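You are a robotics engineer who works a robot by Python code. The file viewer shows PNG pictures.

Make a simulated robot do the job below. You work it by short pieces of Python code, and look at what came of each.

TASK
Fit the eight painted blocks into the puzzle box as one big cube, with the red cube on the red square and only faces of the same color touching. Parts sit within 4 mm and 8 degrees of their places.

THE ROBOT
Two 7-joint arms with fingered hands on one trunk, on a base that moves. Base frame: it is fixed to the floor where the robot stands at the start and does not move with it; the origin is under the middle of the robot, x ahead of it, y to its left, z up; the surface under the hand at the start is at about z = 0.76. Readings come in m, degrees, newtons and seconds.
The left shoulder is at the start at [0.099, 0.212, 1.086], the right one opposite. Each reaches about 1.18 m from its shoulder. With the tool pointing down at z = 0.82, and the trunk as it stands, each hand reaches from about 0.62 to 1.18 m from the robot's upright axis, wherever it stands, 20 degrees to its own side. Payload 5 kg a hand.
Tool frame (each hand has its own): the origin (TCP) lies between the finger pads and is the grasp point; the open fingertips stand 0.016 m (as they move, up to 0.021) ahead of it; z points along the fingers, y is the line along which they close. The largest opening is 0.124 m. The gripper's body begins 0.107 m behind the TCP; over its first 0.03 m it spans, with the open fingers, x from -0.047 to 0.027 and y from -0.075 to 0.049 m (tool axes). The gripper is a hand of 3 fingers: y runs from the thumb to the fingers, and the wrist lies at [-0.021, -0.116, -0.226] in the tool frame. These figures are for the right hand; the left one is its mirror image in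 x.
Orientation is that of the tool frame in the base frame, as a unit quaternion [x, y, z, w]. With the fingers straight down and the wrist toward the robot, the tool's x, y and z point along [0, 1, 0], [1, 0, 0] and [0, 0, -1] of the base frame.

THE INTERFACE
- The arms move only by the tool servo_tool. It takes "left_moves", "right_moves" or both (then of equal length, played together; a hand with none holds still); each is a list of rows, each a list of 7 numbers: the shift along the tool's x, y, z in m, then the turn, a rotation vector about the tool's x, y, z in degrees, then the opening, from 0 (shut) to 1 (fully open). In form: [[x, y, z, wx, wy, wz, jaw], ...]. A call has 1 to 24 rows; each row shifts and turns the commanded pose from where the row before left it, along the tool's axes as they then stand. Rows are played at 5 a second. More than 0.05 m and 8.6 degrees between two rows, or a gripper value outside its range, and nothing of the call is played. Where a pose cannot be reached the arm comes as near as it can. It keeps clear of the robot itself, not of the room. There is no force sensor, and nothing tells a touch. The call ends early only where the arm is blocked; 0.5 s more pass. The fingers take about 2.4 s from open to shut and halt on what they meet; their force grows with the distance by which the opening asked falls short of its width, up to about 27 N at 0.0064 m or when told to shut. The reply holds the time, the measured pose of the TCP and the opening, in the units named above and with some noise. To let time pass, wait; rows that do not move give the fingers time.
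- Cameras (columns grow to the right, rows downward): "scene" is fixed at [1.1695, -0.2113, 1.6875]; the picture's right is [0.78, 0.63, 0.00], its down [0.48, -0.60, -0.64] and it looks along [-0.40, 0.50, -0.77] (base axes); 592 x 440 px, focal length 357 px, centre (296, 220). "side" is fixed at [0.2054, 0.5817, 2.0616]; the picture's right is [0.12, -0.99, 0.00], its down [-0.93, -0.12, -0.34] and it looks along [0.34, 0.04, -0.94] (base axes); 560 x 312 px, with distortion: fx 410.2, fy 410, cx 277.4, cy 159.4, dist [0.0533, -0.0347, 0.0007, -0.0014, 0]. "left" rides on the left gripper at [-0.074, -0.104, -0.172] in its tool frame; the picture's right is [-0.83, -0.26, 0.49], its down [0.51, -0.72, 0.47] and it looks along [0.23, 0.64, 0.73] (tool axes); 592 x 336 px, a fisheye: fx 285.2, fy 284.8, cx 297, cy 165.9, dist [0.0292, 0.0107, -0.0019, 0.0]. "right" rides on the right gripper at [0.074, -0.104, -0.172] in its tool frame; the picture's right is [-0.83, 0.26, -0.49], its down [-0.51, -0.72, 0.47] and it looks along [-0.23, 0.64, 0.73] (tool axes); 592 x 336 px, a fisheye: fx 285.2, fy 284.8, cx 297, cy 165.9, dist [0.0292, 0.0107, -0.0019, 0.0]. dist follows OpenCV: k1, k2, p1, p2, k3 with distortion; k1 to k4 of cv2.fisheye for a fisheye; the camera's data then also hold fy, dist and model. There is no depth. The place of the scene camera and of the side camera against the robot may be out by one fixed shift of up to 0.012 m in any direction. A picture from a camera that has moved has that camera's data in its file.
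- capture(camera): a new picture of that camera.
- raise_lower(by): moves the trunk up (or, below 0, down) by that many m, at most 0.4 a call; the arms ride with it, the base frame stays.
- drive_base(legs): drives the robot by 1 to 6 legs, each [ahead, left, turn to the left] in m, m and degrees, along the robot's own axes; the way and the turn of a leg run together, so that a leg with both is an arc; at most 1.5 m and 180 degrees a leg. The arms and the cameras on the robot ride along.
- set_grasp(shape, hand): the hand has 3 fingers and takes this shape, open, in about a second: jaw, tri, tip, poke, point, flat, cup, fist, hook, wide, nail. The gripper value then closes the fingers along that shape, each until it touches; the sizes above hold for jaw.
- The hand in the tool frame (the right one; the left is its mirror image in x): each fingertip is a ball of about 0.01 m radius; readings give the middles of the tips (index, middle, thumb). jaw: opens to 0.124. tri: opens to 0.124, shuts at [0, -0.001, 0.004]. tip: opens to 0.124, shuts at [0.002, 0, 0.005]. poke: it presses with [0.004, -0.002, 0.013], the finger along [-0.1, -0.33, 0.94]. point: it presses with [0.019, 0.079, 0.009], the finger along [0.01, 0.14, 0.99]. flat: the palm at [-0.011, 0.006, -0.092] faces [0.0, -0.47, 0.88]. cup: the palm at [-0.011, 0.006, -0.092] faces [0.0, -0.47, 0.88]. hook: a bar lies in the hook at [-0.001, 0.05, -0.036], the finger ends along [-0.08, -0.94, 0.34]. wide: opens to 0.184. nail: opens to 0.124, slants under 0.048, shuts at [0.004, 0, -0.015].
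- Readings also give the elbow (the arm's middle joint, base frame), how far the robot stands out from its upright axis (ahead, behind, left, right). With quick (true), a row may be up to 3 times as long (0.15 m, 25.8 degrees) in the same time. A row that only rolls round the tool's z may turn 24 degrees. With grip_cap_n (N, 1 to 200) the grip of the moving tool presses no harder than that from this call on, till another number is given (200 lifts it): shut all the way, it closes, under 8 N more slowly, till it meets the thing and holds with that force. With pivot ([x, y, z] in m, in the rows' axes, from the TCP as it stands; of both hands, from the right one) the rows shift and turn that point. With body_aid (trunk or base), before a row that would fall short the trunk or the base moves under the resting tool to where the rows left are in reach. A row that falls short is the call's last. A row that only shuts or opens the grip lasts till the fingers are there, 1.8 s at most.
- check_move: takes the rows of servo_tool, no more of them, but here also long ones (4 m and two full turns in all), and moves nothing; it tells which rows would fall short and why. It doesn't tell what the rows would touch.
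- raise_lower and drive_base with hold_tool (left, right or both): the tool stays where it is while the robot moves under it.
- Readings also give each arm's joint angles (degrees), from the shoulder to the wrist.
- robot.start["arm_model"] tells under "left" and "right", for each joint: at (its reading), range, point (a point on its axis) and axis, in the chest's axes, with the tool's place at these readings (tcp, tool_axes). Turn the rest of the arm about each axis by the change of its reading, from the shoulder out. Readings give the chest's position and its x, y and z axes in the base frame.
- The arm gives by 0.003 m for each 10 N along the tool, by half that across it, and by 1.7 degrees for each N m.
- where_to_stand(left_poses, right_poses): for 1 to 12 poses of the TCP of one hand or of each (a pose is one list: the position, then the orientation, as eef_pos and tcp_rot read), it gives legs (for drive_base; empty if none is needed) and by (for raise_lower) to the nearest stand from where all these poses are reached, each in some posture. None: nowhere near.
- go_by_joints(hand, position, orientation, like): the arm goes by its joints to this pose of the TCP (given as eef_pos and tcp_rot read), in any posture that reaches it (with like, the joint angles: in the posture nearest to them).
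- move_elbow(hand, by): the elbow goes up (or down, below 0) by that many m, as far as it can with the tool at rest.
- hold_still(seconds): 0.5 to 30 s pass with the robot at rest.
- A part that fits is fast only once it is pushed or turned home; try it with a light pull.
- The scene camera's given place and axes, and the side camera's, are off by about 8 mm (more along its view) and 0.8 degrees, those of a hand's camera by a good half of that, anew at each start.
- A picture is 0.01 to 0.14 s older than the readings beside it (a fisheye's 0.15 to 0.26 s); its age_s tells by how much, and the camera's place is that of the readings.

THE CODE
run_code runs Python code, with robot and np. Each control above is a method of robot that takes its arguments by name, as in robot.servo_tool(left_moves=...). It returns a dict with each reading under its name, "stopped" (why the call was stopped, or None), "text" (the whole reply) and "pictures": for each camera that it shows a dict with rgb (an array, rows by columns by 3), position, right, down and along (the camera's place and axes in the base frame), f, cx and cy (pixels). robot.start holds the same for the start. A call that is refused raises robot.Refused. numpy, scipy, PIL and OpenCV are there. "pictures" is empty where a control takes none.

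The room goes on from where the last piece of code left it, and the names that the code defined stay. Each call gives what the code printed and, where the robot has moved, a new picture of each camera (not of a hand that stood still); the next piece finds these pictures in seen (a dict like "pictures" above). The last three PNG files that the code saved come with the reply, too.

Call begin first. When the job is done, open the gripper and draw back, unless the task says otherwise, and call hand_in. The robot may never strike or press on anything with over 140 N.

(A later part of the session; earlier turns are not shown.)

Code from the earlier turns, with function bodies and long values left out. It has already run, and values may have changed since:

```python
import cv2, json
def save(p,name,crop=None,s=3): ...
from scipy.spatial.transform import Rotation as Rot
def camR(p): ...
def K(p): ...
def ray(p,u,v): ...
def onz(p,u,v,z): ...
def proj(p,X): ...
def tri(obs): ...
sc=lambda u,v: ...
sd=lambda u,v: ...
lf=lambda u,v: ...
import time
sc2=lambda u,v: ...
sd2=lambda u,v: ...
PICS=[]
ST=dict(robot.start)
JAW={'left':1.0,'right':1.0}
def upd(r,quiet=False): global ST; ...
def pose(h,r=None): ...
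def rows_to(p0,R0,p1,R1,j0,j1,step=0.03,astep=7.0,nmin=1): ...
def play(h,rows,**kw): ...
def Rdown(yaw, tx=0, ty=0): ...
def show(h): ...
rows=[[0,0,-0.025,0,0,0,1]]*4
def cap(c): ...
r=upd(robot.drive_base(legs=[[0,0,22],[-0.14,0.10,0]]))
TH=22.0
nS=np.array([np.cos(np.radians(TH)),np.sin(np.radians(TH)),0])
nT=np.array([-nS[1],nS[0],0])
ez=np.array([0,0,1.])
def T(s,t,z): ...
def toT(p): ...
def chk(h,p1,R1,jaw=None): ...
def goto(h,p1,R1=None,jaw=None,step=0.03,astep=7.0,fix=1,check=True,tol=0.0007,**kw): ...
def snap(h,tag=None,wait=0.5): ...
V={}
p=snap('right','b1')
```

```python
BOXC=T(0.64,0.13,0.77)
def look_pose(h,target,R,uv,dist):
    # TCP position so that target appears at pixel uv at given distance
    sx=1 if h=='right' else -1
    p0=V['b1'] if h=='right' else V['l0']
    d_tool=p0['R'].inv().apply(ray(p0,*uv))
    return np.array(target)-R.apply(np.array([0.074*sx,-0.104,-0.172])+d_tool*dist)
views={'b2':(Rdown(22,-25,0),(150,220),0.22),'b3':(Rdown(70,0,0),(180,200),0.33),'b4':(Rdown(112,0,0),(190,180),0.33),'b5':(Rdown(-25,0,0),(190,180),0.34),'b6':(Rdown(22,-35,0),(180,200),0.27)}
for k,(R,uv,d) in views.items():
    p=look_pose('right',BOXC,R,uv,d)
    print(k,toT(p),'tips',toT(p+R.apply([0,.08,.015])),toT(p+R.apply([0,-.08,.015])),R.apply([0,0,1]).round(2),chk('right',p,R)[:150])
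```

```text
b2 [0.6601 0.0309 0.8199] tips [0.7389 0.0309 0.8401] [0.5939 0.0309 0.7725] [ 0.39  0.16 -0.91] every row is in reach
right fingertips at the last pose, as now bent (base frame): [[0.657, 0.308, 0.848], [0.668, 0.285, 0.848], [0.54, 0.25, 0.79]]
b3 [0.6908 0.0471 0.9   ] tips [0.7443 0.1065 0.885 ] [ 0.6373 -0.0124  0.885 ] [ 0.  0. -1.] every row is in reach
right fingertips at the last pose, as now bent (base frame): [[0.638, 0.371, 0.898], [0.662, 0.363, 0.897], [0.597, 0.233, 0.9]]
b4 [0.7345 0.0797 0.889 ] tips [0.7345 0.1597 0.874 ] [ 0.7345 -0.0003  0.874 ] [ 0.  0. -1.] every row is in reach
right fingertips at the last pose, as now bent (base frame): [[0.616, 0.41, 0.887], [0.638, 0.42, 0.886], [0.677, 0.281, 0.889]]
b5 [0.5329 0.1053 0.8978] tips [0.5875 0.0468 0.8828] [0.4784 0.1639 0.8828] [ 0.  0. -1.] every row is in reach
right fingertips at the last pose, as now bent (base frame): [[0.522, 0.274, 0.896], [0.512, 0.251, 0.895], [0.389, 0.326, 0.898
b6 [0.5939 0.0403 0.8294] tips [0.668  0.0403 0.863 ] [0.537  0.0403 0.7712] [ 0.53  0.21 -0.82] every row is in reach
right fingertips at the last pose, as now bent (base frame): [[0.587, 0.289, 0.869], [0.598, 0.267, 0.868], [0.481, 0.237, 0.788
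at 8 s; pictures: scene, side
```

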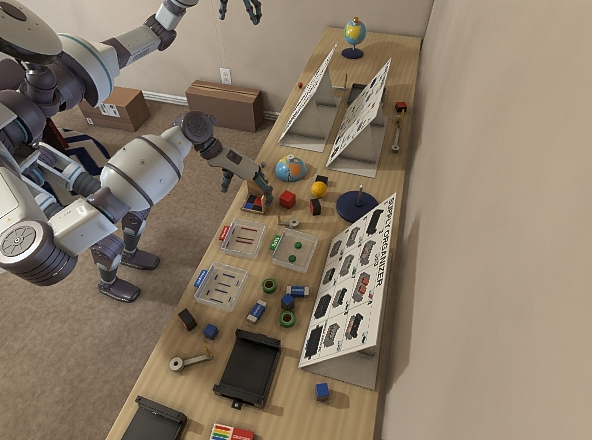

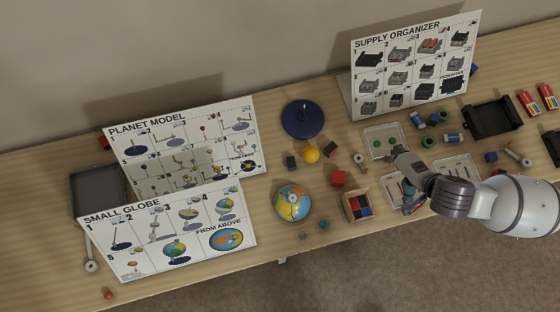

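```python
views={'b3':(Rdown(70,0,0),(180,200),0.335),'b4':(Rdown(112,0,0),(190,180),0.345),'b2':(Rdown(22,25,0),(190,170),0.30),'b6':(Rdown(22,-15,0),(220,250),0.36),'b5':(Rdown(-25,0,0),(190,180),0.345)}
for k,(R,uv,d) in views.items():
    p=look_pose('right',BOXC,R,uv,d)
    lo=min((p+R.apply([0,.08,.015]))[2],(p+R.apply([0,-.08,.015]))[2])
    if lo<0.885: p[2]+=0.885-lo
    print(k,toT(p))
    q,_=pose('right')
    goto('right',[q[0],q[1],max(q[2],0.93)],fix=0)
    goto('right',[p[0],p[1],max(p[2],0.93)],R,fix=0)
    print(goto('right',p,R)); snap('right',k,0.6)
im=np.vstack([np.hstack([V['b3']['rgb'],V['b4']['rgb']]),np.hstack([V['b2']['rgb'],V['b6']['rgb']]),np.hstack([V['b5']['rgb'],V['b1']['rgb']])])
save(im,'a.png',None,1)
```

```text
b3 [0.6897 0.0454 0.9046]
[0.0004 0.0002 0.0001]
b4 [0.7354 0.0727 0.9022]
[0.0017 0.0005 0.0009]
b2 [0.6374 0.0322 0.9324]
[-0.      0.0001  0.0006]
b6 [0.5873 0.1071 0.9273]
[-0.0001  0.0015  0.0012]
b5 [0.5311 0.1068 0.9022]
[ 0.0004  0.001  -0.0017]
at 31 s; pictures: scene, right, side, a.png
```

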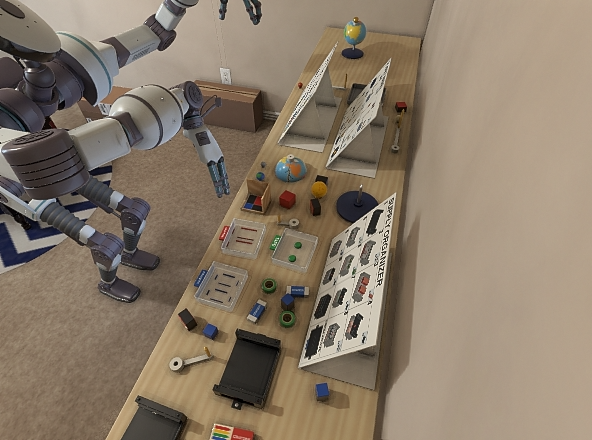

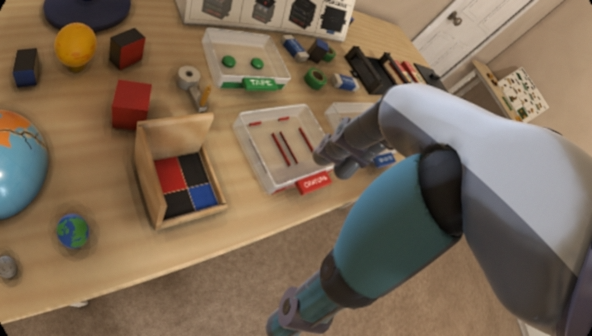

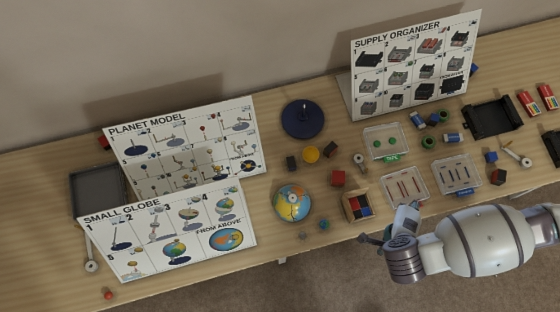

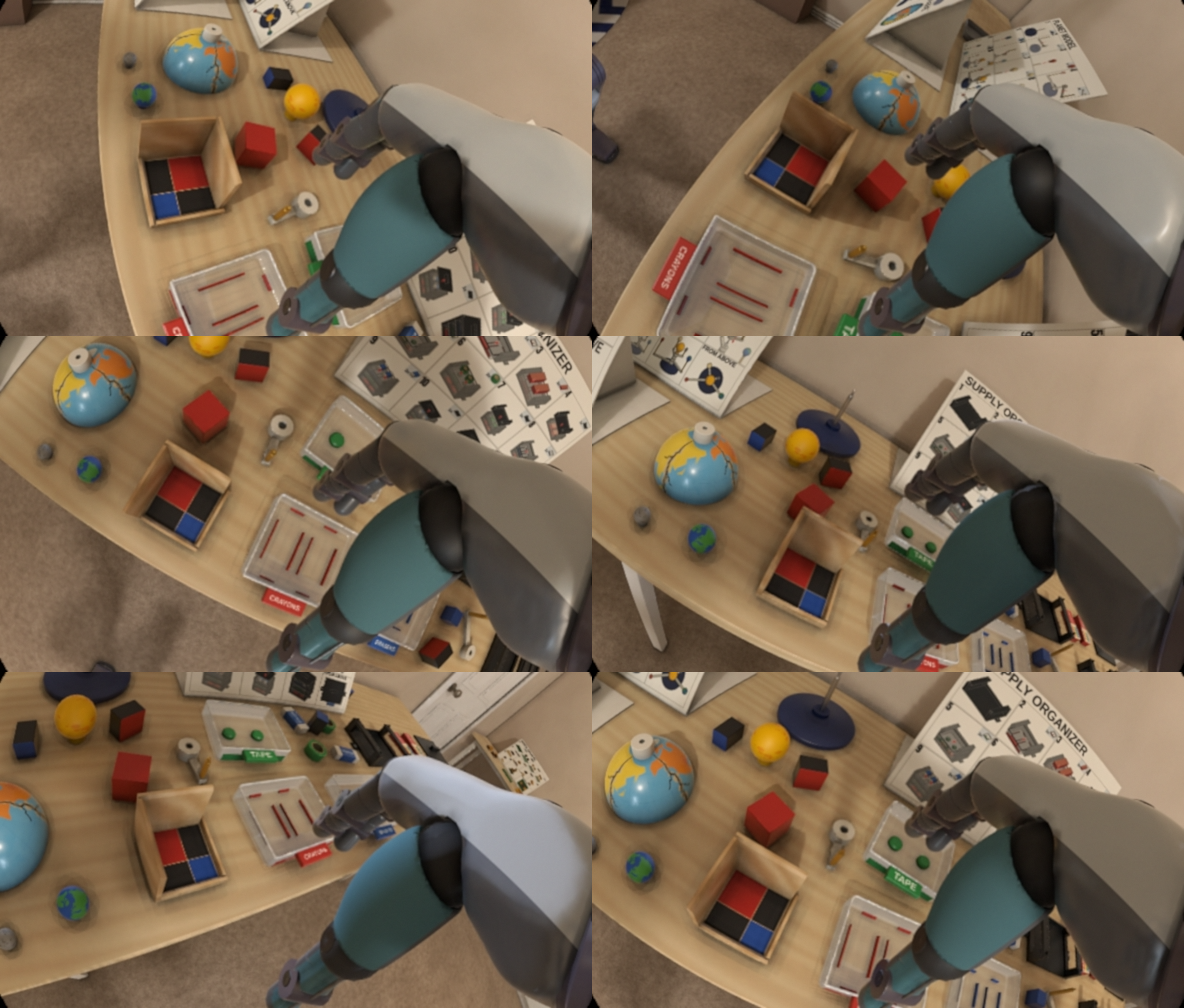

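```python
from scipy.optimize import least_squares
def ortho(p,s0,s1,t0,t1,z,res=0.001):
    # image: up = +s, left = +t
    ss=np.arange(s1,s0,-res); tt=np.arange(t1,t0,-res)
    S,Tt=np.meshgrid(ss,tt,indexing='ij')
    X=S[...,None]*nS+Tt[...,None]*nT+z*ez
    uv=proj(p,X.reshape(-1,3)).reshape(*S.shape,2).astype(np.float32)
    return cv2.remap(p['rgb'],uv[...,0],uv[...,1],cv2.INTER_CUBIC),uv
keys=['b1','b2','b3','b4','b5','b6']
O={k:ortho(V[k],0.52,0.92,-0.12,0.38,0.768,0.001) for k in keys}
im=np.vstack([np.hstack([O[k][0] for k in keys[:3]]),np.hstack([O[k][0] for k in keys[3:]])])
save(im,'a.png',None,1)
im=np.vstack([np.hstack([ortho(V[k],0.57,0.72,0.06,0.21,0.768,0.0003)[0][:500,:500] for k in ks]) for ks in (keys[:3],keys[3:])])
save(im,'b.png',None,1)
```

```text
at 31 s; pictures: a.png, b.png
```

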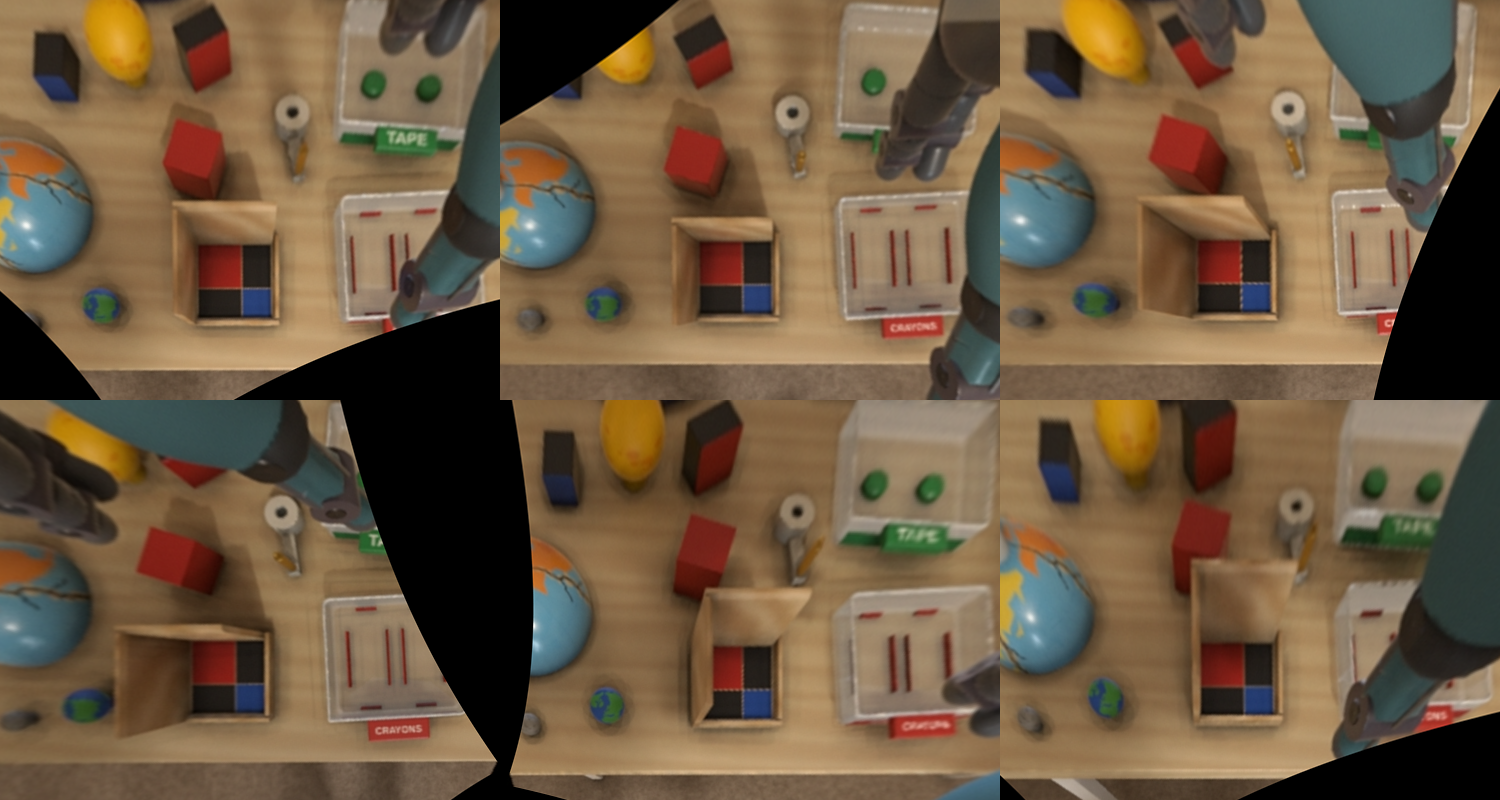

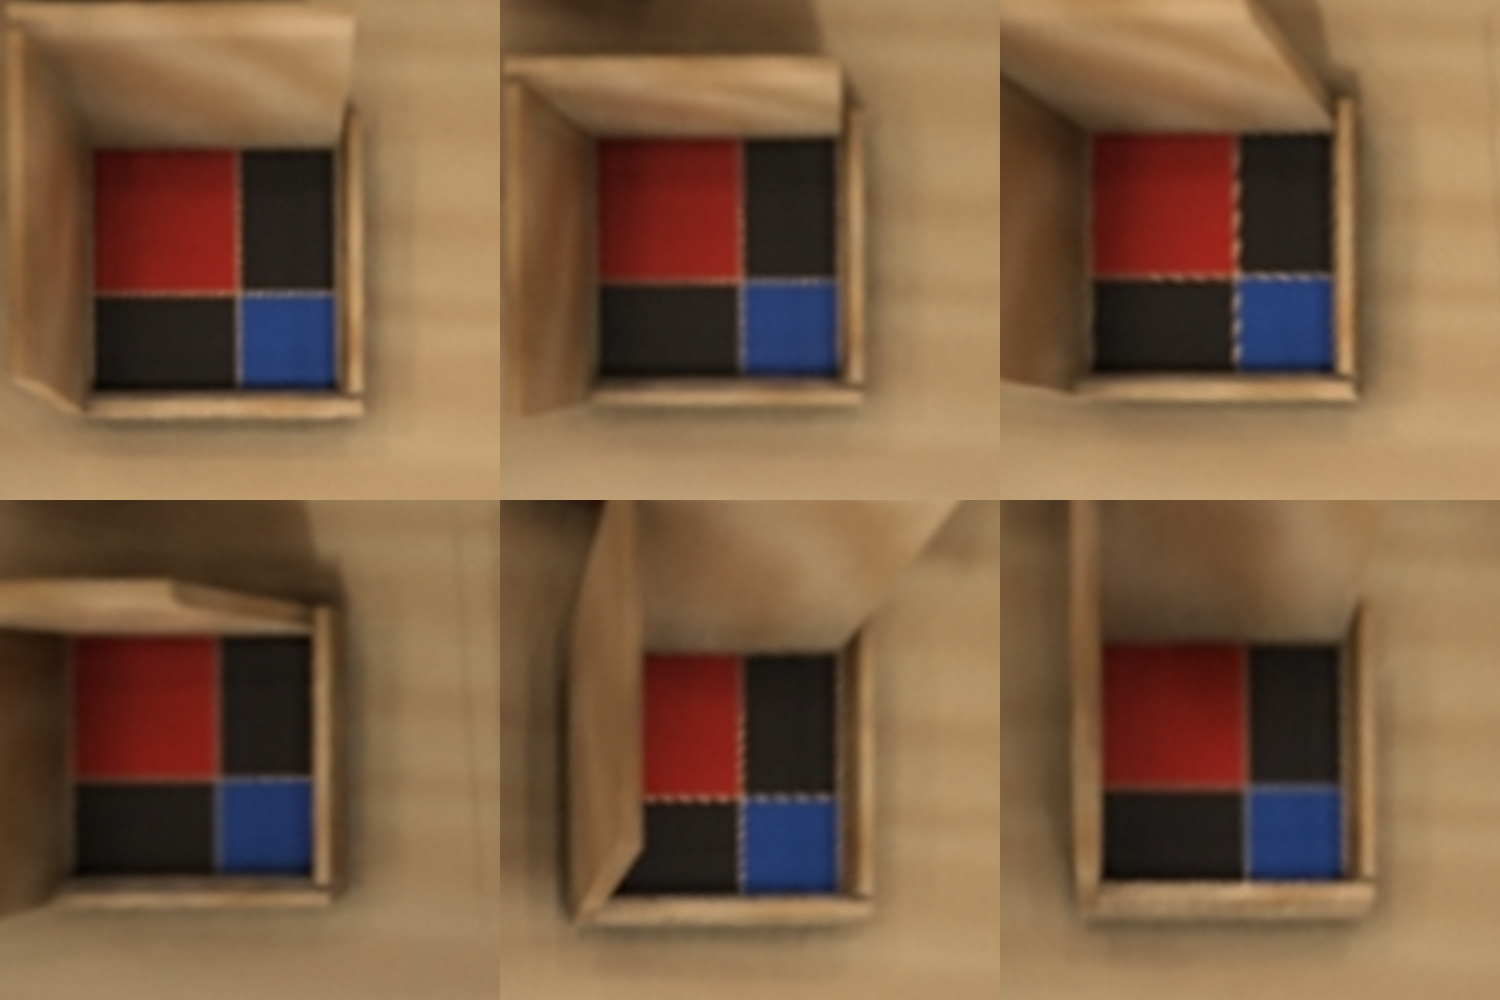

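```python
CAL={'right':np.zeros(6),'left':np.zeros(6)}
def calp(p,c=None,dx=None):
    c=CAL[p['cam']] if c is None else c
    Rc=camR(p); q=dict(p)
    pos=np.array(p['position'])+Rc@c[:3]; R2=Rc@Rot.from_rotvec(c[3:6]).as_matrix()
    if dx is not None:
        pos=pos+dx[:3]; R2=Rot.from_rotvec(dx[3:]).as_matrix()@R2
    q['position']=pos; q['right'],q['down'],q['along']=R2.T
    return q
def patch(p,X,half=12,res=0.0008):
    g=np.arange(-half,half+1)*res
    A,B=np.meshgrid(-g,-g,indexing='ij')
    W=X+A[...,None]*nS+B[...,None]*nT
    uv=proj(p,W.reshape(-1,3)).reshape(*A.shape,2).astype(np.float32)
    return cv2.remap(p['rgb'].astype(np.float32),uv[...,0],uv[...,1],cv2.INTER_CUBIC),uv
def o2px(k,x,y,s1=0.92,t1=0.38,res=0.001,z=0.768):
    return proj(V[k],T(s1-y*res,t1-x*res,z))[0]
F={}
def addf(name,lst,**kw):
    F[name]={k:o2px(k,(xy[0]%500),xy[1]%(400 if not kw else 500),**kw) for k,xy in zip(keys,lst) if xy}
kw=dict(s1=0.72,t1=0.21,res=0.0003)
addf('cross',[(238,294),(741,281),(1237,277),(217,780),(741,798),(1247,786)],**kw)
addf('hub',[(292,112),(791,113),(1288,109),(281,513),(797,512),(1295,507)])
addf('g1',[(373,84),(873,82),None,None,(874,485),(1375,483)])
addf('earth',[(102,305),(603,303),(1096,299),(87,705),(607,706),(1107,697)])
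addf('mark',[(370,214),(872,211),(1370,209),(366,608),(870,615),(1372,613)])
addf('wallcorner',[(172,201),(672,218),(1137,196),(115,626),(706,589),(1191,560)])
def BA(F,views,cam,c0,prior_view=(0.0006,0.0012)):
    names=list(F); X0=[tri([(calp(V[k],c0),*uv) for k,uv in F[n].items()])[0] for n in names]
    nv=len(views)
    def res(x):
        c=x[:6]; D=x[6:6+6*nv].reshape(nv,6); X=x[6+6*nv:].reshape(-1,3); out=[]
        for i,k in enumerate(views):
            idx=[j for j,n in enumerate(names) if k in F[n]]
            if not idx: continue
            q=calp(V[k],c,D[i]); out.append(((proj(q,X[idx])-np.array([F[names[j]][k] for j in idx]))/0.4).ravel())
        out+= [c[:3]/0.004,c[3:]/0.008,(D[:,:3]/prior_view[0]).ravel(),(D[:,3:]/prior_view[1]).ravel()]
        return np.concatenate(out)
    x0=np.r_[c0,np.zeros(6*nv),np.ravel(X0)]
    s=least_squares(res,x0,loss='soft_l1',x_scale=0.001)
    cov=np.linalg.pinv(s.jac.T@s.jac)
    return s.x[:6],s.x[6:6+6*nv].reshape(nv,6),dict(zip(names,s.x[6+6*nv:].reshape(-1,3))),s.fun,np.sqrt(np.diag(cov))[:6]
c,D,X,f,sg=BA(F,keys,'right',np.zeros(6))
print(c,sg); print(D); print({n:toT(x) for n,x in X.items()}); print(np.std(f[:-42])*0.4)
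CAL['right']=c
```

```text
[-0.0073 -0.0024  0.0038 -0.0074  0.001  -0.0027] [0.0018 0.0015 0.0028 0.0045 0.0042 0.0049]
[[ 0.0014 -0.0004 -0.0007 -0.0005 -0.0003 -0.0002]
 [-0.0003 -0.0001  0.0001 -0.0002  0.0002  0.    ]
 [-0.0006  0.0004  0.0005  0.0007  0.0003  0.0008]
 [ 0.0003  0.      0.     -0.     -0.0004 -0.0004]
 [ 0.0002 -0.     -0.     -0.0001 -0.     -0.0004]
 [-0.0004  0.0001 -0.0001  0.0002  0.0004  0.0004]]
{'cross': array([0.6323, 0.1419, 0.7668]), 'hub': array([0.7968, 0.0934, 0.7758]), 'g1': array([0.8328, 0.0123, 0.7655]), 'earth': array([0.6139, 0.2734, 0.779 ]), 'mark': array([0.707 , 0.0139, 0.7631]), 'wallcorner': array([0.6817, 0.1917, 0.8378])}
0.295002773816259
at 31 s; pictures: none, as the robot has not moved
```

```python
ps=[cap('right') for i in range(8)]
print('cam pos sd',np.std([p['position'] for p in ps],0),'along sd',np.std([p['along'] for p in ps],0))
rs=[robot.hold_still(seconds=0.5) for i in range(6)]
print([r['right_eef_pos'] for r in rs]); print([r['right_tcp_rot'] for r in rs]); print([r['robot x, y, heading'] for r in rs])
# hand mask (open jaw) for right camera
HM=np.zeros((336,592),np.uint8)
cv2.fillPoly(HM,[np.array([(255,336),(275,290),(315,255),(335,200),(345,185),(305,160),(330,120),(385,75),(592,130),(592,336)])],1)
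def auto_feats(views,Qs,region,zs,mask,maxn=150,half=9,res=0.001):
    Fa={}; seeds=[]
    for k in views:
        g=cv2.cvtColor(V[k]['rgb'],cv2.COLOR_RGB2GRAY)
        pts=cv2.goodFeaturesToTrack(g,120,0.02,9,mask=(1-mask)*255)
        for u,v in pts[:,0]:
            best=None
            X0=onz(Qs[k],u,v,0.77); st=toT(X0)
            if not(region[0]<st[0]<region[1] and region[2]<st[1]<region[3]): continue
            for z in zs:
                X=onz(Qs[k],u,v,z); ref,uv=patch(Qs[k],X,half,res); sc_=[]
                for j in views:
                    if j==k: continue
                    pj,uvj=patch(Qs[j],X,half+3,res)
                    if uvj.min()<2 or uvj[...,0].max()>589 or uvj[...,1].max()>333 or mask[uvj[...,1].astype(int),uvj[...,0].astype(int)].any(): continue
                    m=cv2.matchTemplate(pj,ref,cv2.TM_CCOEFF_NORMED); y,x=np.unravel_index(m.argmax(),m.shape)
                    if 0<y<6 and 0<x<6:
                        dy=0.5*(m[y-1,x]-m[y+1,x])/(m[y-1,x]-2*m[y,x]+m[y+1,x]); dx=0.5*(m[y,x-1]-m[y,x+1])/(m[y,x-1]-2*m[y,x]+m[y,x+1])
                        sc_.append((m[y,x],j,X-(y+dy-3)*res*nS-(x+dx-3)*res*nT,np.hypot(y+dy-3,x+dx-3)))
                good=[s for s in sc_ if s[0]>0.9]
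                val=sum(s[0]-0.85-0.01*s[3] for s in good)
                if len(good)>=2 and (best is None or val>best[0]): best=(val,X,good)
            if best and all(np.linalg.norm(best[1]-s)>0.007 for s in seeds):
                seeds.append(best[1]); d={k:np.array([u,v],float)}
                for s in best[2]: d[s[1]]=proj(Qs[s[1]],s[2])[0]
                Fa['a%d'%len(Fa)]=d
    return Fa
Qs={k:calp(V[k],c,D[i]) for i,k in enumerate(keys)}
t0=time.time()
Fa=auto_feats(keys,Qs,(0.54,1.05,-0.3,0.5),np.arange(0.76,0.845,0.008),HM); print(len(Fa),time.time()-t0)
c,D,X,f,sg=BA({**F,**Fa},keys,'right',c,(0.0008,0.0015))
print(c,sg); print(D); print({n:toT(x) for n,x in X.items() if n in F}); print(np.std(f[:-42])*0.4,time.time()-t0)
```

```text
cam pos sd [0. 0. 0.] along sd [0. 0. 0.]
[[0.4528, 0.2989, 0.9005], [0.4528, 0.2989, 0.9005], [0.4528, 0.2989, 0.9006], [0.4528, 0.2989, 0.9005], [0.4528, 0.2989, 0.9005], [0.4528, 0.2989, 0.9005]]
[[0.845, 0.535, -0.002, -0.002], [0.845, 0.535, -0.002, -0.002], [0.845, 0.535, -0.002, -0.002], [0.845, 0.535, -0.002, -0.002], [0.845, 0.535, -0.002, -0.002], [0.845, 0.535, -0.002, -0.002]]
[[-0.1716, 0.0396, 22.2], [-0.1716, 0.0396, 22.2], [-0.1716, 0.0396, 22.2], [-0.1716, 0.0396, 22.2], [-0.1716, 0.0396, 22.2], [-0.1716, 0.0396, 22.2]]
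84 57.55878043174744
[-0.0069 -0.0012  0.0041 -0.0019 -0.0019 -0.0106] [0.0016 0.0012 0.0034 0.0026 0.0023 0.0034]
[[ 0.0018  0.0001 -0.001  -0.0011  0.0008  0.0011]
 [-0.0003 -0.0007  0.0008  0.0001 -0.0003 -0.0007]
 [-0.0004  0.0008  0.0003  0.0004  0.0007  0.0013]
 [ 0.0002 -0.0001  0.0002  0.0002 -0.0005 -0.0003]
 [ 0.0002 -0.0002  0.0003 -0.0003  0.0002 -0.0007]
 [-0.0006  0.0002 -0.0011  0.0005 -0.0002 -0.0002]]
{'cross': array([0.632 , 0.1416, 0.7664]), 'hub': array([0.7971, 0.0948, 0.7754]), 'g1': array([0.8338, 0.0139, 0.7654]), 'earth': array([0.6122, 0.2731, 0.7784]), 'mark': array([0.708 , 0.0143, 0.7629]), 'wallcorner': array([0.6809, 0.192 , 0.8372])}
0.2956427531286609 60.3100266456604
at 34 s; pictures: scene, side
```

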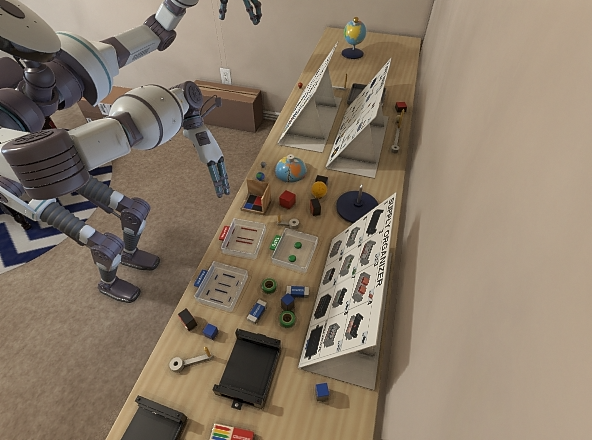

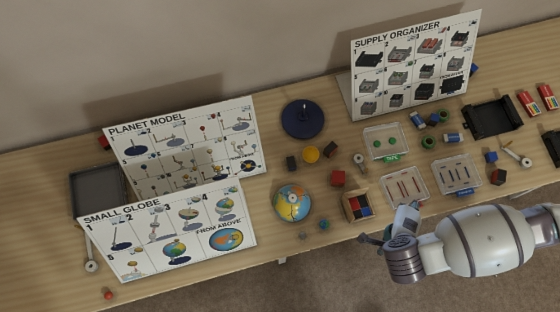

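```python
CAL['right']=c
for k in keys:
    p=V[k]; print(k,p['R'].inv().apply(p['position']-p['tcp']), (p['R'].inv()*Rot.from_matrix(camR(p))).as_rotvec())
p=V['b5']; q=calp(p); im=cv2.resize(p['rgb'],None,fx=3,fy=3,interpolation=cv2.INTER_CUBIC)
for qq,col in((p,(255,0,0)),(q,(0,255,0))):
  for t in p['tips']:
    X=p['tcp']+p['R'].apply(t); u=proj(qq,X)[0]; rad=285*0.01/np.linalg.norm(X-qq['position'])
    cv2.circle(im,(int(u[0]*3+1),int(u[1]*3+1)),int(rad*3),col,1)
save(im[300:,700:1300],'a.png',None,1.5)
snap('left','l0',0)
RL=Rdown(22); pL=T(0.60,0.34,1.14)
camL=pL+RL.apply([-0.074,-0.104,-0.172]); d=RL.apply(V['l0']['R'].inv().apply(ray(V['l0'],470,160)))
pR=camL+d*0.24; x=-d; z=T(0.6,0.8,0); z-=x*(z@x); z/=np.linalg.norm(z); RR=Rot.from_matrix(np.array([x,np.cross(z,x),z]).T)
print(toT(camL),toT(pR),toT(x),toT(z),toT(np.cross(z,x)))
print(chk('left',pL,RL)); print(chk('right',pR,RR))
```

```text
b1 [ 0.0737 -0.1051 -0.1723] [-0.5563  0.855   2.5185]
b2 [ 0.0736 -0.1032 -0.1713] [-0.5555  0.8508  2.5122]
b3 [ 0.0711 -0.1056 -0.171 ] [-0.555   0.8533  2.5166]
b4 [ 0.0753 -0.1042 -0.1712] [-0.5575  0.8516  2.5164]
b5 [ 0.0732 -0.1045 -0.1713] [-0.5546  0.855   2.5139]
b6 [ 0.0723 -0.1035 -0.1718] [-0.556   0.8529  2.5169]
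[0.496 0.266 1.312] [0.5905 0.1971 1.1024] [-0.3936  0.2869  0.8733] [0.5974 0.8019 0.0058] [ 0.6987 -0.524   0.4871]
every row is in reach
left fingertips at the last pose, as now bent (base frame): [[0.499, 0.558, 1.135], [0.489, 0.581, 1.134], [0.363, 0.513, 1.137]]
every row is in reach
right fingertips at the last pose, as now bent (base frame): [[0.529, 0.394, 1.145], [0.542, 0.392, 1.123], [0.412, 0.423, 1.067]]
at 34 s; pictures: scene, side, a.png
```

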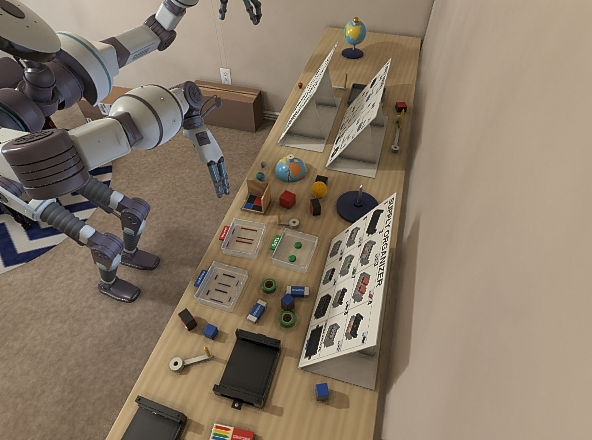

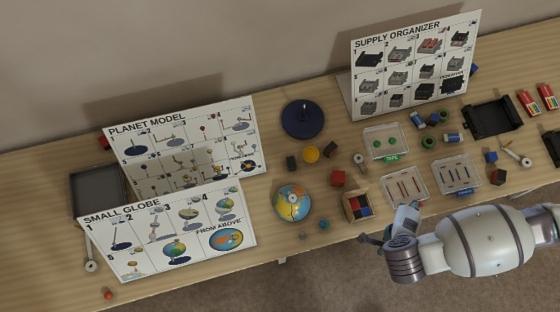

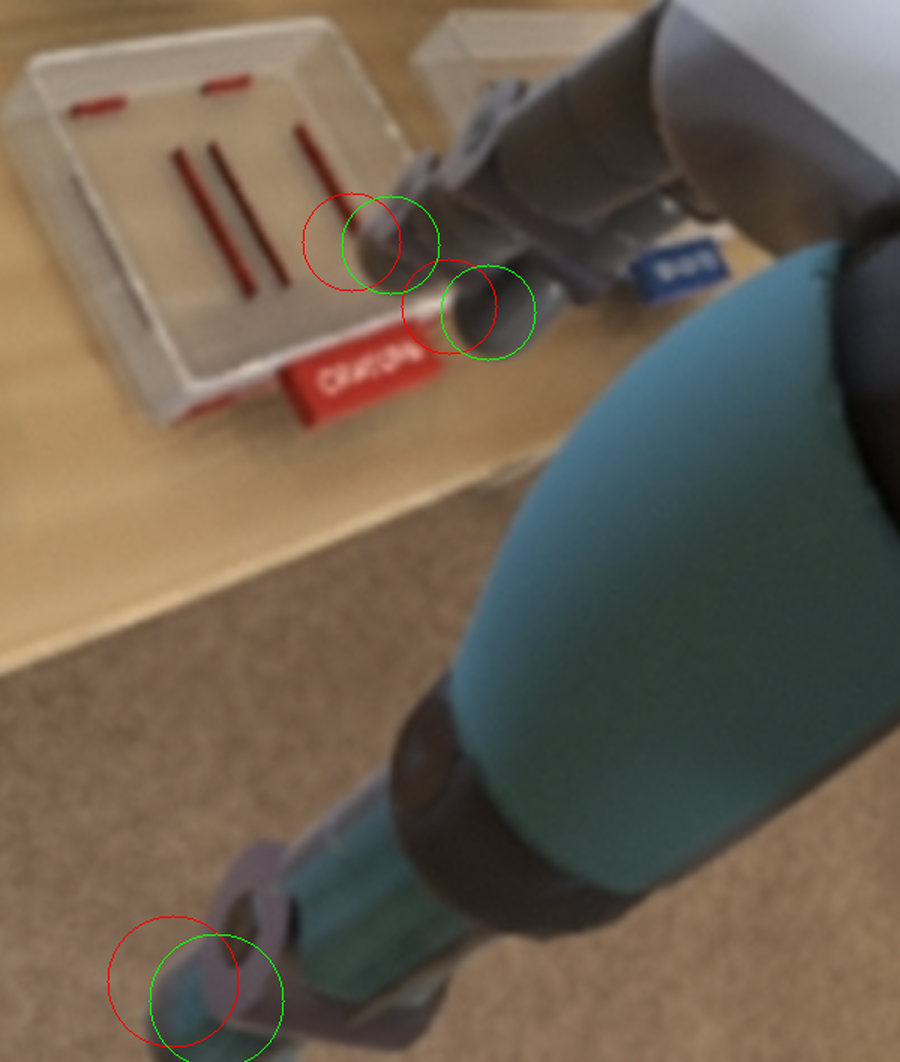

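```python
q,_=pose('right'); goto('right',[q[0],q[1],1.0],fix=0)
goto('right',T(0.56,0.12,1.10),Rdown(40),fix=0)
print(goto('right',pR,RR,jaw=0.5)); print(goto('left',pL,RL,jaw=0.3)); show('right'); show('left')
def setjaw(h,j,n=1,**kw):
    r=play(h,[[0,0,0,0,0,0,float(j)]]*n,**kw); return r
def shape(h,s):
    r=upd(robot.set_grasp(shape=s,hand=h)); JAW[h]=1.0; return r
SH={}
for s in ['jaw','tip','nail']:
    shape('right',s)
    for j in [0.42,0.34,0.23]:
        setjaw('right',j); p=snap('left'); p['rp']=pose('right'); p['rt']=np.array(ST['right_fingertips']); SH[s,j]=p
        print(s,j,ST['right_width'],ST['right_fingertips'])
def toolview(p,x=0.0,res=0.0004,yr=0.08,z0=-0.13,z1=0.03):
    pp,RRr=p['rp']; ys=np.arange(-yr,yr,res); zs=np.arange(z0,z1,res)
    Z,Y=np.meshgrid(zs,ys,indexing='ij'); W=pp+RRr.apply(np.c_[np.full(Z.size,x),Y.ravel(),Z.ravel()])
    uv=proj(calp(p),W).reshape(*Z.shape,2).astype(np.float32)
    im=cv2.remap(p['rgb'],uv[...,0],uv[...,1],cv2.INTER_CUBIC)
    im=np.clip(255*(im/255.)**0.7,0,255).astype(np.uint8)
    for t in p['rt']: cv2.circle(im,(int((t[1]+yr)/res),int((t[2]-z0)/res)),int(0.01/res),(255,0,0),1)
    return im
save(np.vstack([np.hstack([toolview(SH[s,j]) for j in [0.42,0.34,0.23]]) for s in ['jaw','tip','nail']]),'a.png',None,1)
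```

```text
[-0.0009  0.     -0.0007]
[-0.0015  0.0005  0.0017]
right [0.4728 0.404  1.1016] y [ 0.842 -0.225  0.491] z [0.255 0.967 0.005] w 0.0616 q [103.1, 35.6, -73.5, 128.1, -26.9, -65.9, 148.8] elb [0.4439, -0.2108, 0.9281]
left [0.4274 0.5405 1.1417] y [ 0.93   0.368 -0.003] z [-0.005  0.006 -1.   ] w 0.0378 q [6.0, 132.4, 47.9, 107.5, 98.1, -62.2, 51.5] elb [-0.1063, 0.6578, 1.3654]
jaw 0.42 0.0523 [[0.0081, 0.0352, 0.0048], [-0.0153, 0.0359, 0.0052], [-0.0006, -0.0378, 0.0036]]
jaw 0.34 0.0429 [[0.0084, 0.0293, 0.0049], [-0.016, 0.0311, 0.0042], [0.0, -0.0327, 0.0035]]
jaw 0.23 0.0292 [[0.0083, 0.0243, 0.0058], [-0.0158, 0.0244, 0.0047], [-0.0002, -0.0247, 0.0021]]
tip 0.42 0.0505 [[-0.0002, 0.0356, 0.0051], [-0.0132, -0.0037, -0.057], [0.0001, -0.0365, 0.002]]
tip 0.34 0.0416 [[0.0013, 0.0302, 0.0054], [-0.0132, -0.0037, -0.057], [0.0004, -0.0316, 0.0033]]
tip 0.23 0.0277 [[0.0019, 0.023, 0.0047], [-0.0126, -0.0042, -0.0558], [-0.0002, -0.0253, 0.0041]]
nail 0.42 0.052 [[0.0023, 0.0361, -0.0111], [-0.0132, -0.0035, -0.058], [0.0026, -0.0372, -0.0128]]
nail 0.34 0.0424 [[0.0027, 0.0315, -0.0158], [-0.0131, -0.004, -0.057], [0.0028, -0.032, -0.0168]]
nail 0.23 0.0287 [[0.005, 0.0245, -0.014], [-0.0128, -0.0042, -0.0556], [0.0022, -0.0246, -0.0175]]
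at 67 s; pictures: scene, right, left, side, a.png
```

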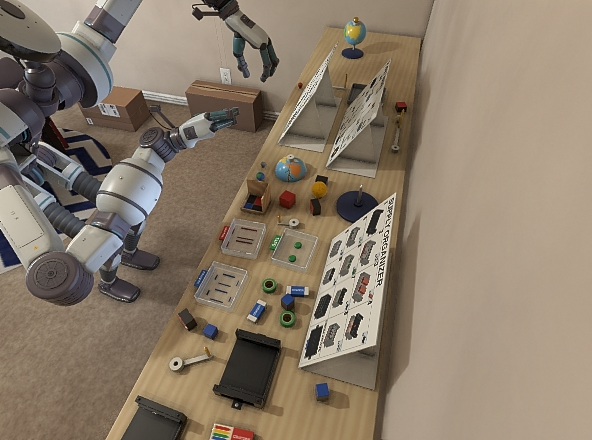

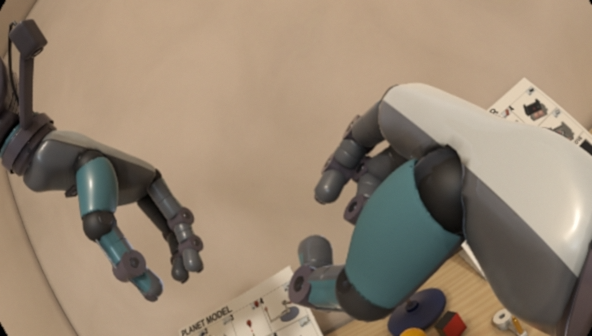

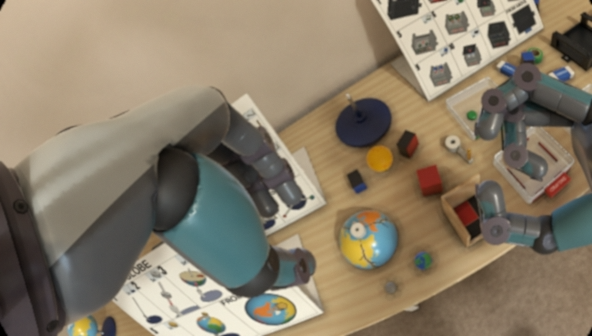

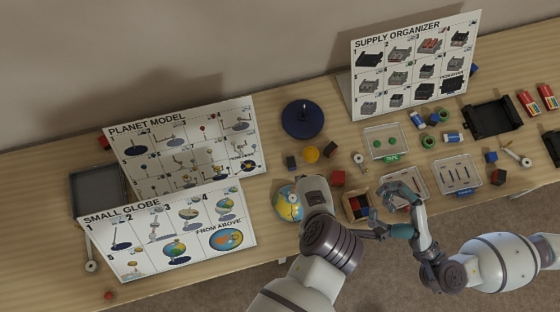

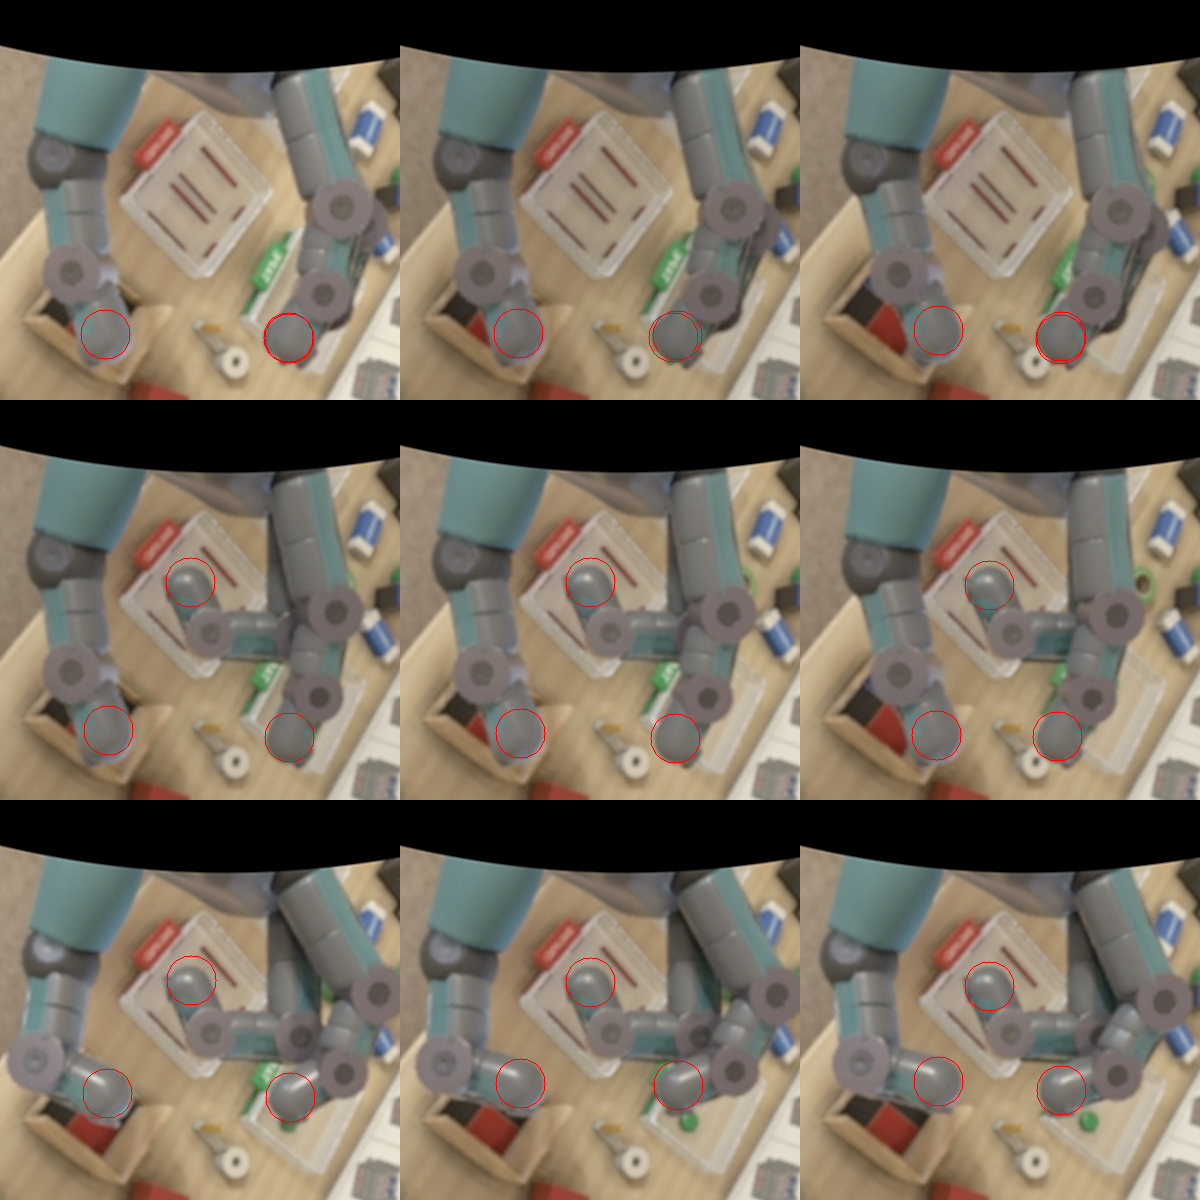

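```python
def zoom(p,X,half=60,s=4,gamma=0.8):
    q=calp(p) if p.get('cam') in CAL else p
    u,v=proj(q,X)[0]; x0=int(round(u))-half; y0=int(round(v))-half
    M=np.array([[s,0,-x0*s+(s-1)/2],[0,s,-y0*s+(s-1)/2]],float)
    im=cv2.warpAffine(p['rgb'],M,(int(2*half*s),int(2*half*s)),flags=cv2.INTER_CUBIC)
    im=np.clip(255*(im/255.)**gamma,0,255).astype(np.uint8)
    return im,M
def grid(ims,n=3):
    ims=list(ims)
    while len(ims)%n: ims.append(np.zeros_like(ims[0]))
    return np.vstack([np.hstack(ims[i:i+n]) for i in range(0,len(ims),n)])
save(grid([zoom(V[k],T(0.64,0.15,0.795),64,4)[0] for k in keys]),'a.png',None,1)
```

```text
at 67 s; pictures: a.png
```

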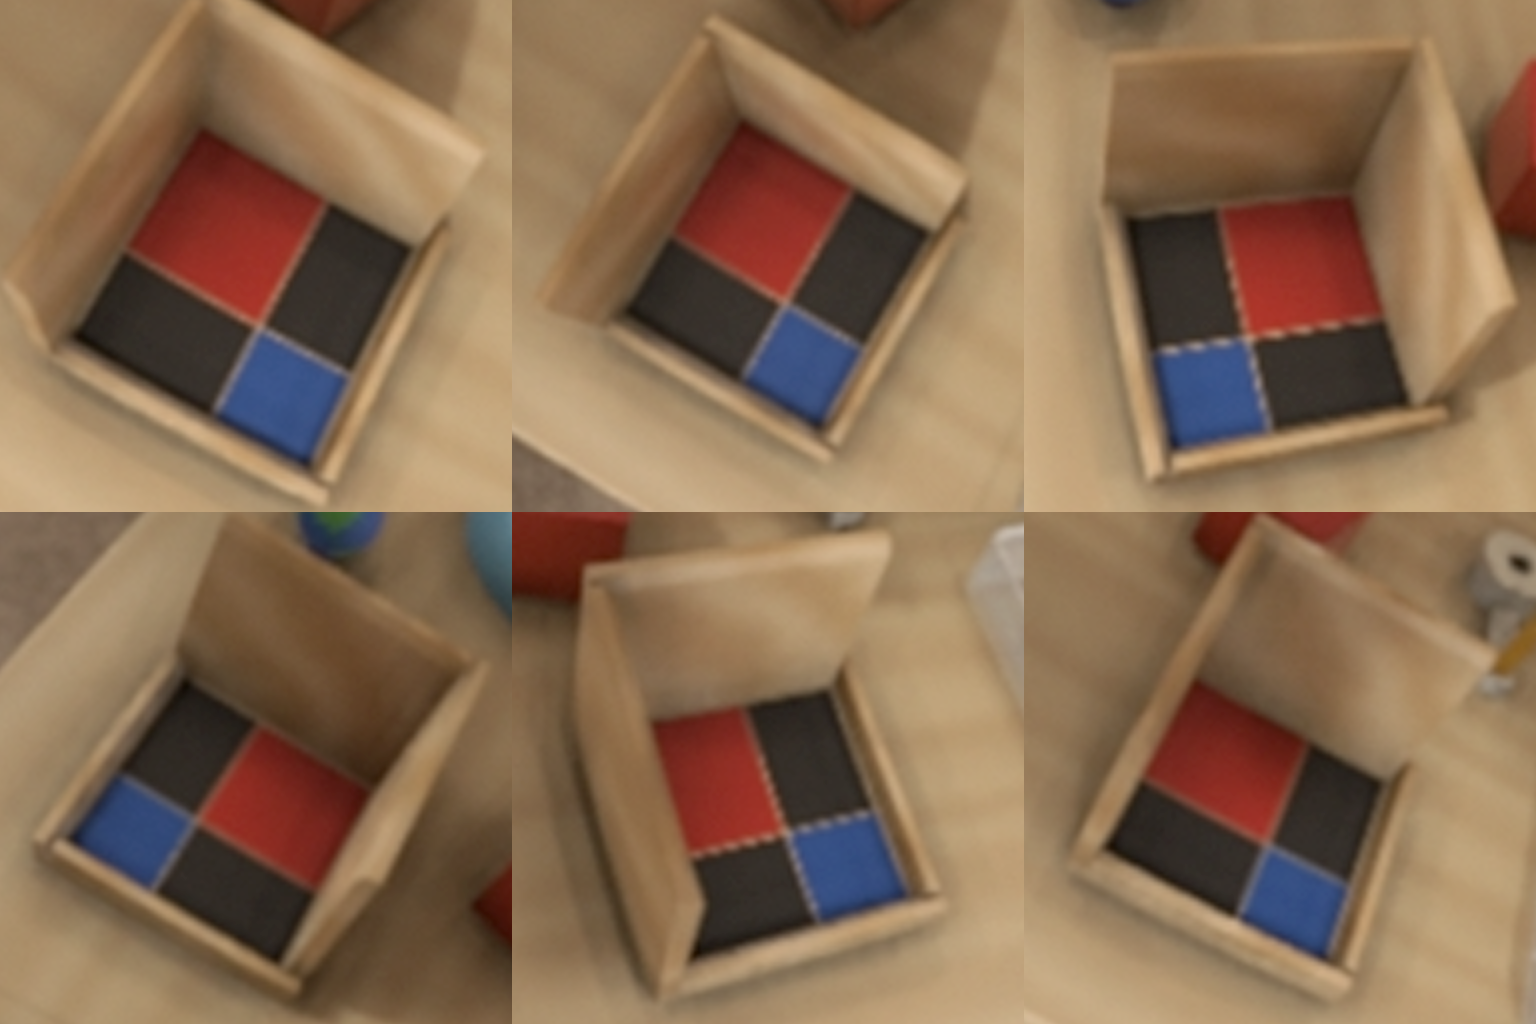

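```python
from scipy.ndimage import map_coordinates
def cub(c,R,d): return (np.array(c,float),R,np.array(d,float))
def yawR(y): return Rot.from_euler('z',y,degrees=True)
def cub_edges(cb):
    c,R,d=cb; E=[]
    for ax in range(3):
        o=[i for i in range(3) if i!=ax]
        for s1 in(-1,1):
            for s2 in(-1,1):
                a=np.zeros(3);a[o[0]]=s1*d[o[0]]/2;a[o[1]]=s2*d[o[1]]/2;b=a.copy();a[ax]=-d[ax]/2;b[ax]=d[ax]/2
                E.append((a,b))
    E=np.array(E); return (c+R.apply(E.reshape(-1,3))).reshape(-1,2,3)
def occl(X,C,cbs,shr=0.0003):
    out=np.zeros(len(X),bool)
    for c,R,d in cbs:
        o=R.inv().apply(X-c); e=R.inv().apply(C-c); dd=e-o; dd[np.abs(dd)<1e-9]=1e-9; h=d/2-shr
        t1=(-h-o)/dd; t2=(h-o)/dd; lo=np.minimum(t1,t2).max(1); hi=np.maximum(t1,t2).min(1)
        out|=(hi>np.maximum(lo,0))&(lo<1)
    return out
def find_edges(q,A,B,fr,Rpx,mask=None,cbs=(),thr=6):
    X=(A[:,None]+(B-A)[:,None]*fr[None,:,None]).reshape(-1,3); Dn=np.repeat((B-A)/np.linalg.norm(B-A,axis=1)[:,None],len(fr),0)
    uv=proj(q,X); tg=proj(q,X+Dn*0.001)-uv; ln=np.linalg.norm(tg,axis=1); tg/=ln[:,None]; n=np.c_[-tg[:,1],tg[:,0]]
    H,W=q['rgb'].shape[:2]
    ok=~occl(X,q['position'],cbs)&(uv[:,0]>6)&(uv[:,0]<W-7)&(uv[:,1]>6)&(uv[:,1]<H-7)&(ln>0.3*np.median(ln))
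    if mask is not None: ok&=mask[np.clip(uv[:,1],0,H-1).astype(int),np.clip(uv[:,0],0,W-1).astype(int)]==0
    o=np.arange(-Rpx-0.5,Rpx+0.51,0.25); tt=np.array([-1.2,-0.4,0.4,1.2])
    G=uv[:,None,None]+n[:,None,None]*o[None,:,None,None]+tg[:,None,None]*tt[None,None,:,None]
    im=cv2.resize(q['rgb'].astype(np.float32),None,fx=3,fy=3,interpolation=cv2.INTER_CUBIC)
    pr=np.stack([map_coordinates(im[...,ch],[G[...,1]*3+1,G[...,0]*3+1],order=1,mode='nearest').mean(2) for ch in range(3)],-1)
    g=np.linalg.norm(pr[:,4:]-pr[:,:-4],axis=-1); oo=o[2:-2]
    pk=(g[:,1:-1]>=g[:,:-2])&(g[:,1:-1]>=g[:,2:]); sc_=np.where(pk,g[:,1:-1]*np.exp(-0.5*(oo[1:-1]/(0.7*Rpx))**2),0)
    i=sc_.argmax(1)+1; r=np.arange(len(X)); g0,g1,g2=g[r,i-1],g[r,i],g[r,i+1]
    ok&=(sc_.max(1)>0)&(g1>thr)
    off=oo[i]+0.25*0.5*(g0-g2)/np.minimum(g0-2*g1+g2,-1e-6)
    return ok,uv+n*off[:,None],n,np.sqrt(np.clip(g1/35,0.1,1))
def efit(model,x0,sig,Q,masks=None,extra=(),Rs=(5,3,2,1.5),nfr=7,vshift=0):
    x0=np.array(x0,float); sig=np.array(sig,float); x=x0.copy(); fr=np.linspace(0.15,0.85,nfr); nq=len(Q); sh=np.zeros((nq,2))
    for Rpx in Rs:
        E,cbs=model(x); M=[]
        for i,q in enumerate(Q):
            q2=dict(q); q2['cx']=q['cx']+sh[i,0]; q2['cy']=q['cy']+sh[i,1]
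            M.append(find_edges(q2,E[:,0],E[:,1],fr,Rpx,None if masks is None else masks[i],list(cbs)+list(extra)))
        def res(y):
            xx=x0+y[:len(x0)]*sig; s_=y[len(x0):].reshape(nq,2)*vshift
            E,_=model(xx); X=(E[:,0][:,None]+(E[:,1]-E[:,0])[:,None]*fr[None,:,None]).reshape(-1,3)
            return np.concatenate([((proj(q,X[m[0]])+s_[i]-m[1][m[0]])*m[2][m[0]]).sum(1)*m[3][m[0]]/0.5 for i,(q,m) in enumerate(zip(Q,M))]+[y])
        s=least_squares(res,np.r_[(x-x0)/sig,(sh/max(vshift,1e-9)).ravel()],loss='soft_l1')
        x=x0+s.x[:len(x0)]*sig; sh=s.x[len(x0):].reshape(nq,2)*vshift
    return x,dict(rms=float(np.sqrt(np.mean(s.fun[:-len(s.x)]**2))*0.5),n=[int(m[0].sum()) for m in M],sh=sh.round(1).tolist())
def overlay(q,cbs,X,half=50,s=5,draw=None,sh=(0,0),E=None,gamma=0.8):
    q=dict(q); q['cam']=None
    im,M=zoom(q,X,half,s,gamma); fr=np.linspace(0,1,14)
    if E is None: E=np.concatenate([cub_edges(c) for c in (draw or cbs)])
    Xs=(E[:,0][:,None]+(E[:,1]-E[:,0])[:,None]*fr[None,:,None]).reshape(-1,3)
    uv=proj(q,Xs[~occl(Xs,q['position'],cbs)])+sh
    for u in uv@M[:,:2].T+M[:,2]: cv2.circle(im,(int(round(u[0])),int(round(u[1]))),1,(0,255,0),-1)
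    return im
# box frame: x = u (right along far wall), y = v (toward robot) is left handed, so build with explicit axes
def boxaxes(yaw):
    a=np.radians(yaw); s=np.array([np.cos(a),np.sin(a),0]); t=np.array([-s[1],s[0],0]); return -t,-s
def bcub(bx,u0,u1,v0,v1,z0,z1):
    U,Vv=boxaxes(bx[3]); O=T(*bx[:3])
    return cub(O+U*(u0+u1)/2+Vv*(v0+v1)/2+ez*(z0+z1)/2,yawR(bx[3]),[v1-v0,u1-u0,z1-z0])
def bpt(bx,u,v,z):
    U,Vv=boxaxes(bx[3]); return T(*bx[:3])+U*u+Vv*v+ez*z
def boxmodel(x):
    bx=x[:4]; Pn,L,w,H,h,lw,fl,a=x[4:12]
    cbs=[bcub(bx,-w,0,-w,L,-fl,H),bcub(bx,-w,L,-w,0,-fl,H),bcub(bx,L,L+lw,-w,L+lw,-fl,h),bcub(bx,-w,L+lw,L,L+lw,-fl,h),bcub(bx,-w,L,-w,L,-fl,0)]
    S=[((0,0,0),(0,Pn,0)),((0,0,0),(Pn,0,0)),((Pn,0,0),(Pn,Pn,0)),((0,Pn,0),(Pn,Pn,0)),
       ((-w,-w,H),(-w,L,H)),((0,0,H),(0,L,H)),((-w,-w,H),(L,-w,H)),((0,0,H),(L,0,H)),
       ((L,0,h),(L,L,h)),((L+lw,0,h),(L+lw,L,h)),((0,L,h),(L,L,h)),((0,L+lw,h),(L,L+lw,h)),
       ((L+lw,0,-fl),(L+lw,L,-fl)),((0,L+lw,-fl),(L,L+lw,-fl)),
       ((a+.0004,a,0),(a+.0004,Pn,0)),((a,a+.0004,0),(Pn,a+.0004,0)),((a-.0004,0,0),(a-.0004,a,0)),((0,a-.0004,0),(a,a-.0004,0)),
       ((-w,L,h),(-w,L,H)),((0,L,h),(0,L,H)),((L,-w,h),(L,-w,H)),((L,0,h),(L,0,H))]
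    return np.array([[bpt(bx,*p),bpt(bx,*q)] for p,q in S]),cbs
Qs={k:calp(V[k],c,D[i]) for i,k in enumerate(keys)}
Q=[Qs[k] for k in keys]
x0=[0.6752,0.1848,0.7664,22, 0.072,0.074,0.005,0.071,0.005,0.005,0.006,0.043]
xb,info=efit(boxmodel,x0,[.002,.002,.002,1,.002,.002,.002,.003,.002,.002,.002,.002],Q,Rs=(2.5,2,1.5,1.5))
print(xb,info)
E,cbs=boxmodel(xb)
save(grid([overlay(q,cbs,T(0.64,0.15,0.795),64,4,E=E) for q in Q]),'a.png',None,1)
```

```text
[ 0.6742  0.1851  0.7658 22.8016  0.0713  0.0747  0.0075  0.0707  0.0075  0.0042  0.0039  0.0413] {'rms': 0.3885982862315297, 'n': [117, 111, 128, 109, 101, 110], 'sh': [[0.0, 0.0], [0.0, 0.0], [0.0, 0.0], [0.0, 0.0], [0.0, 0.0], [0.0, 0.0]]}
at 67 s; pictures: a.png
```

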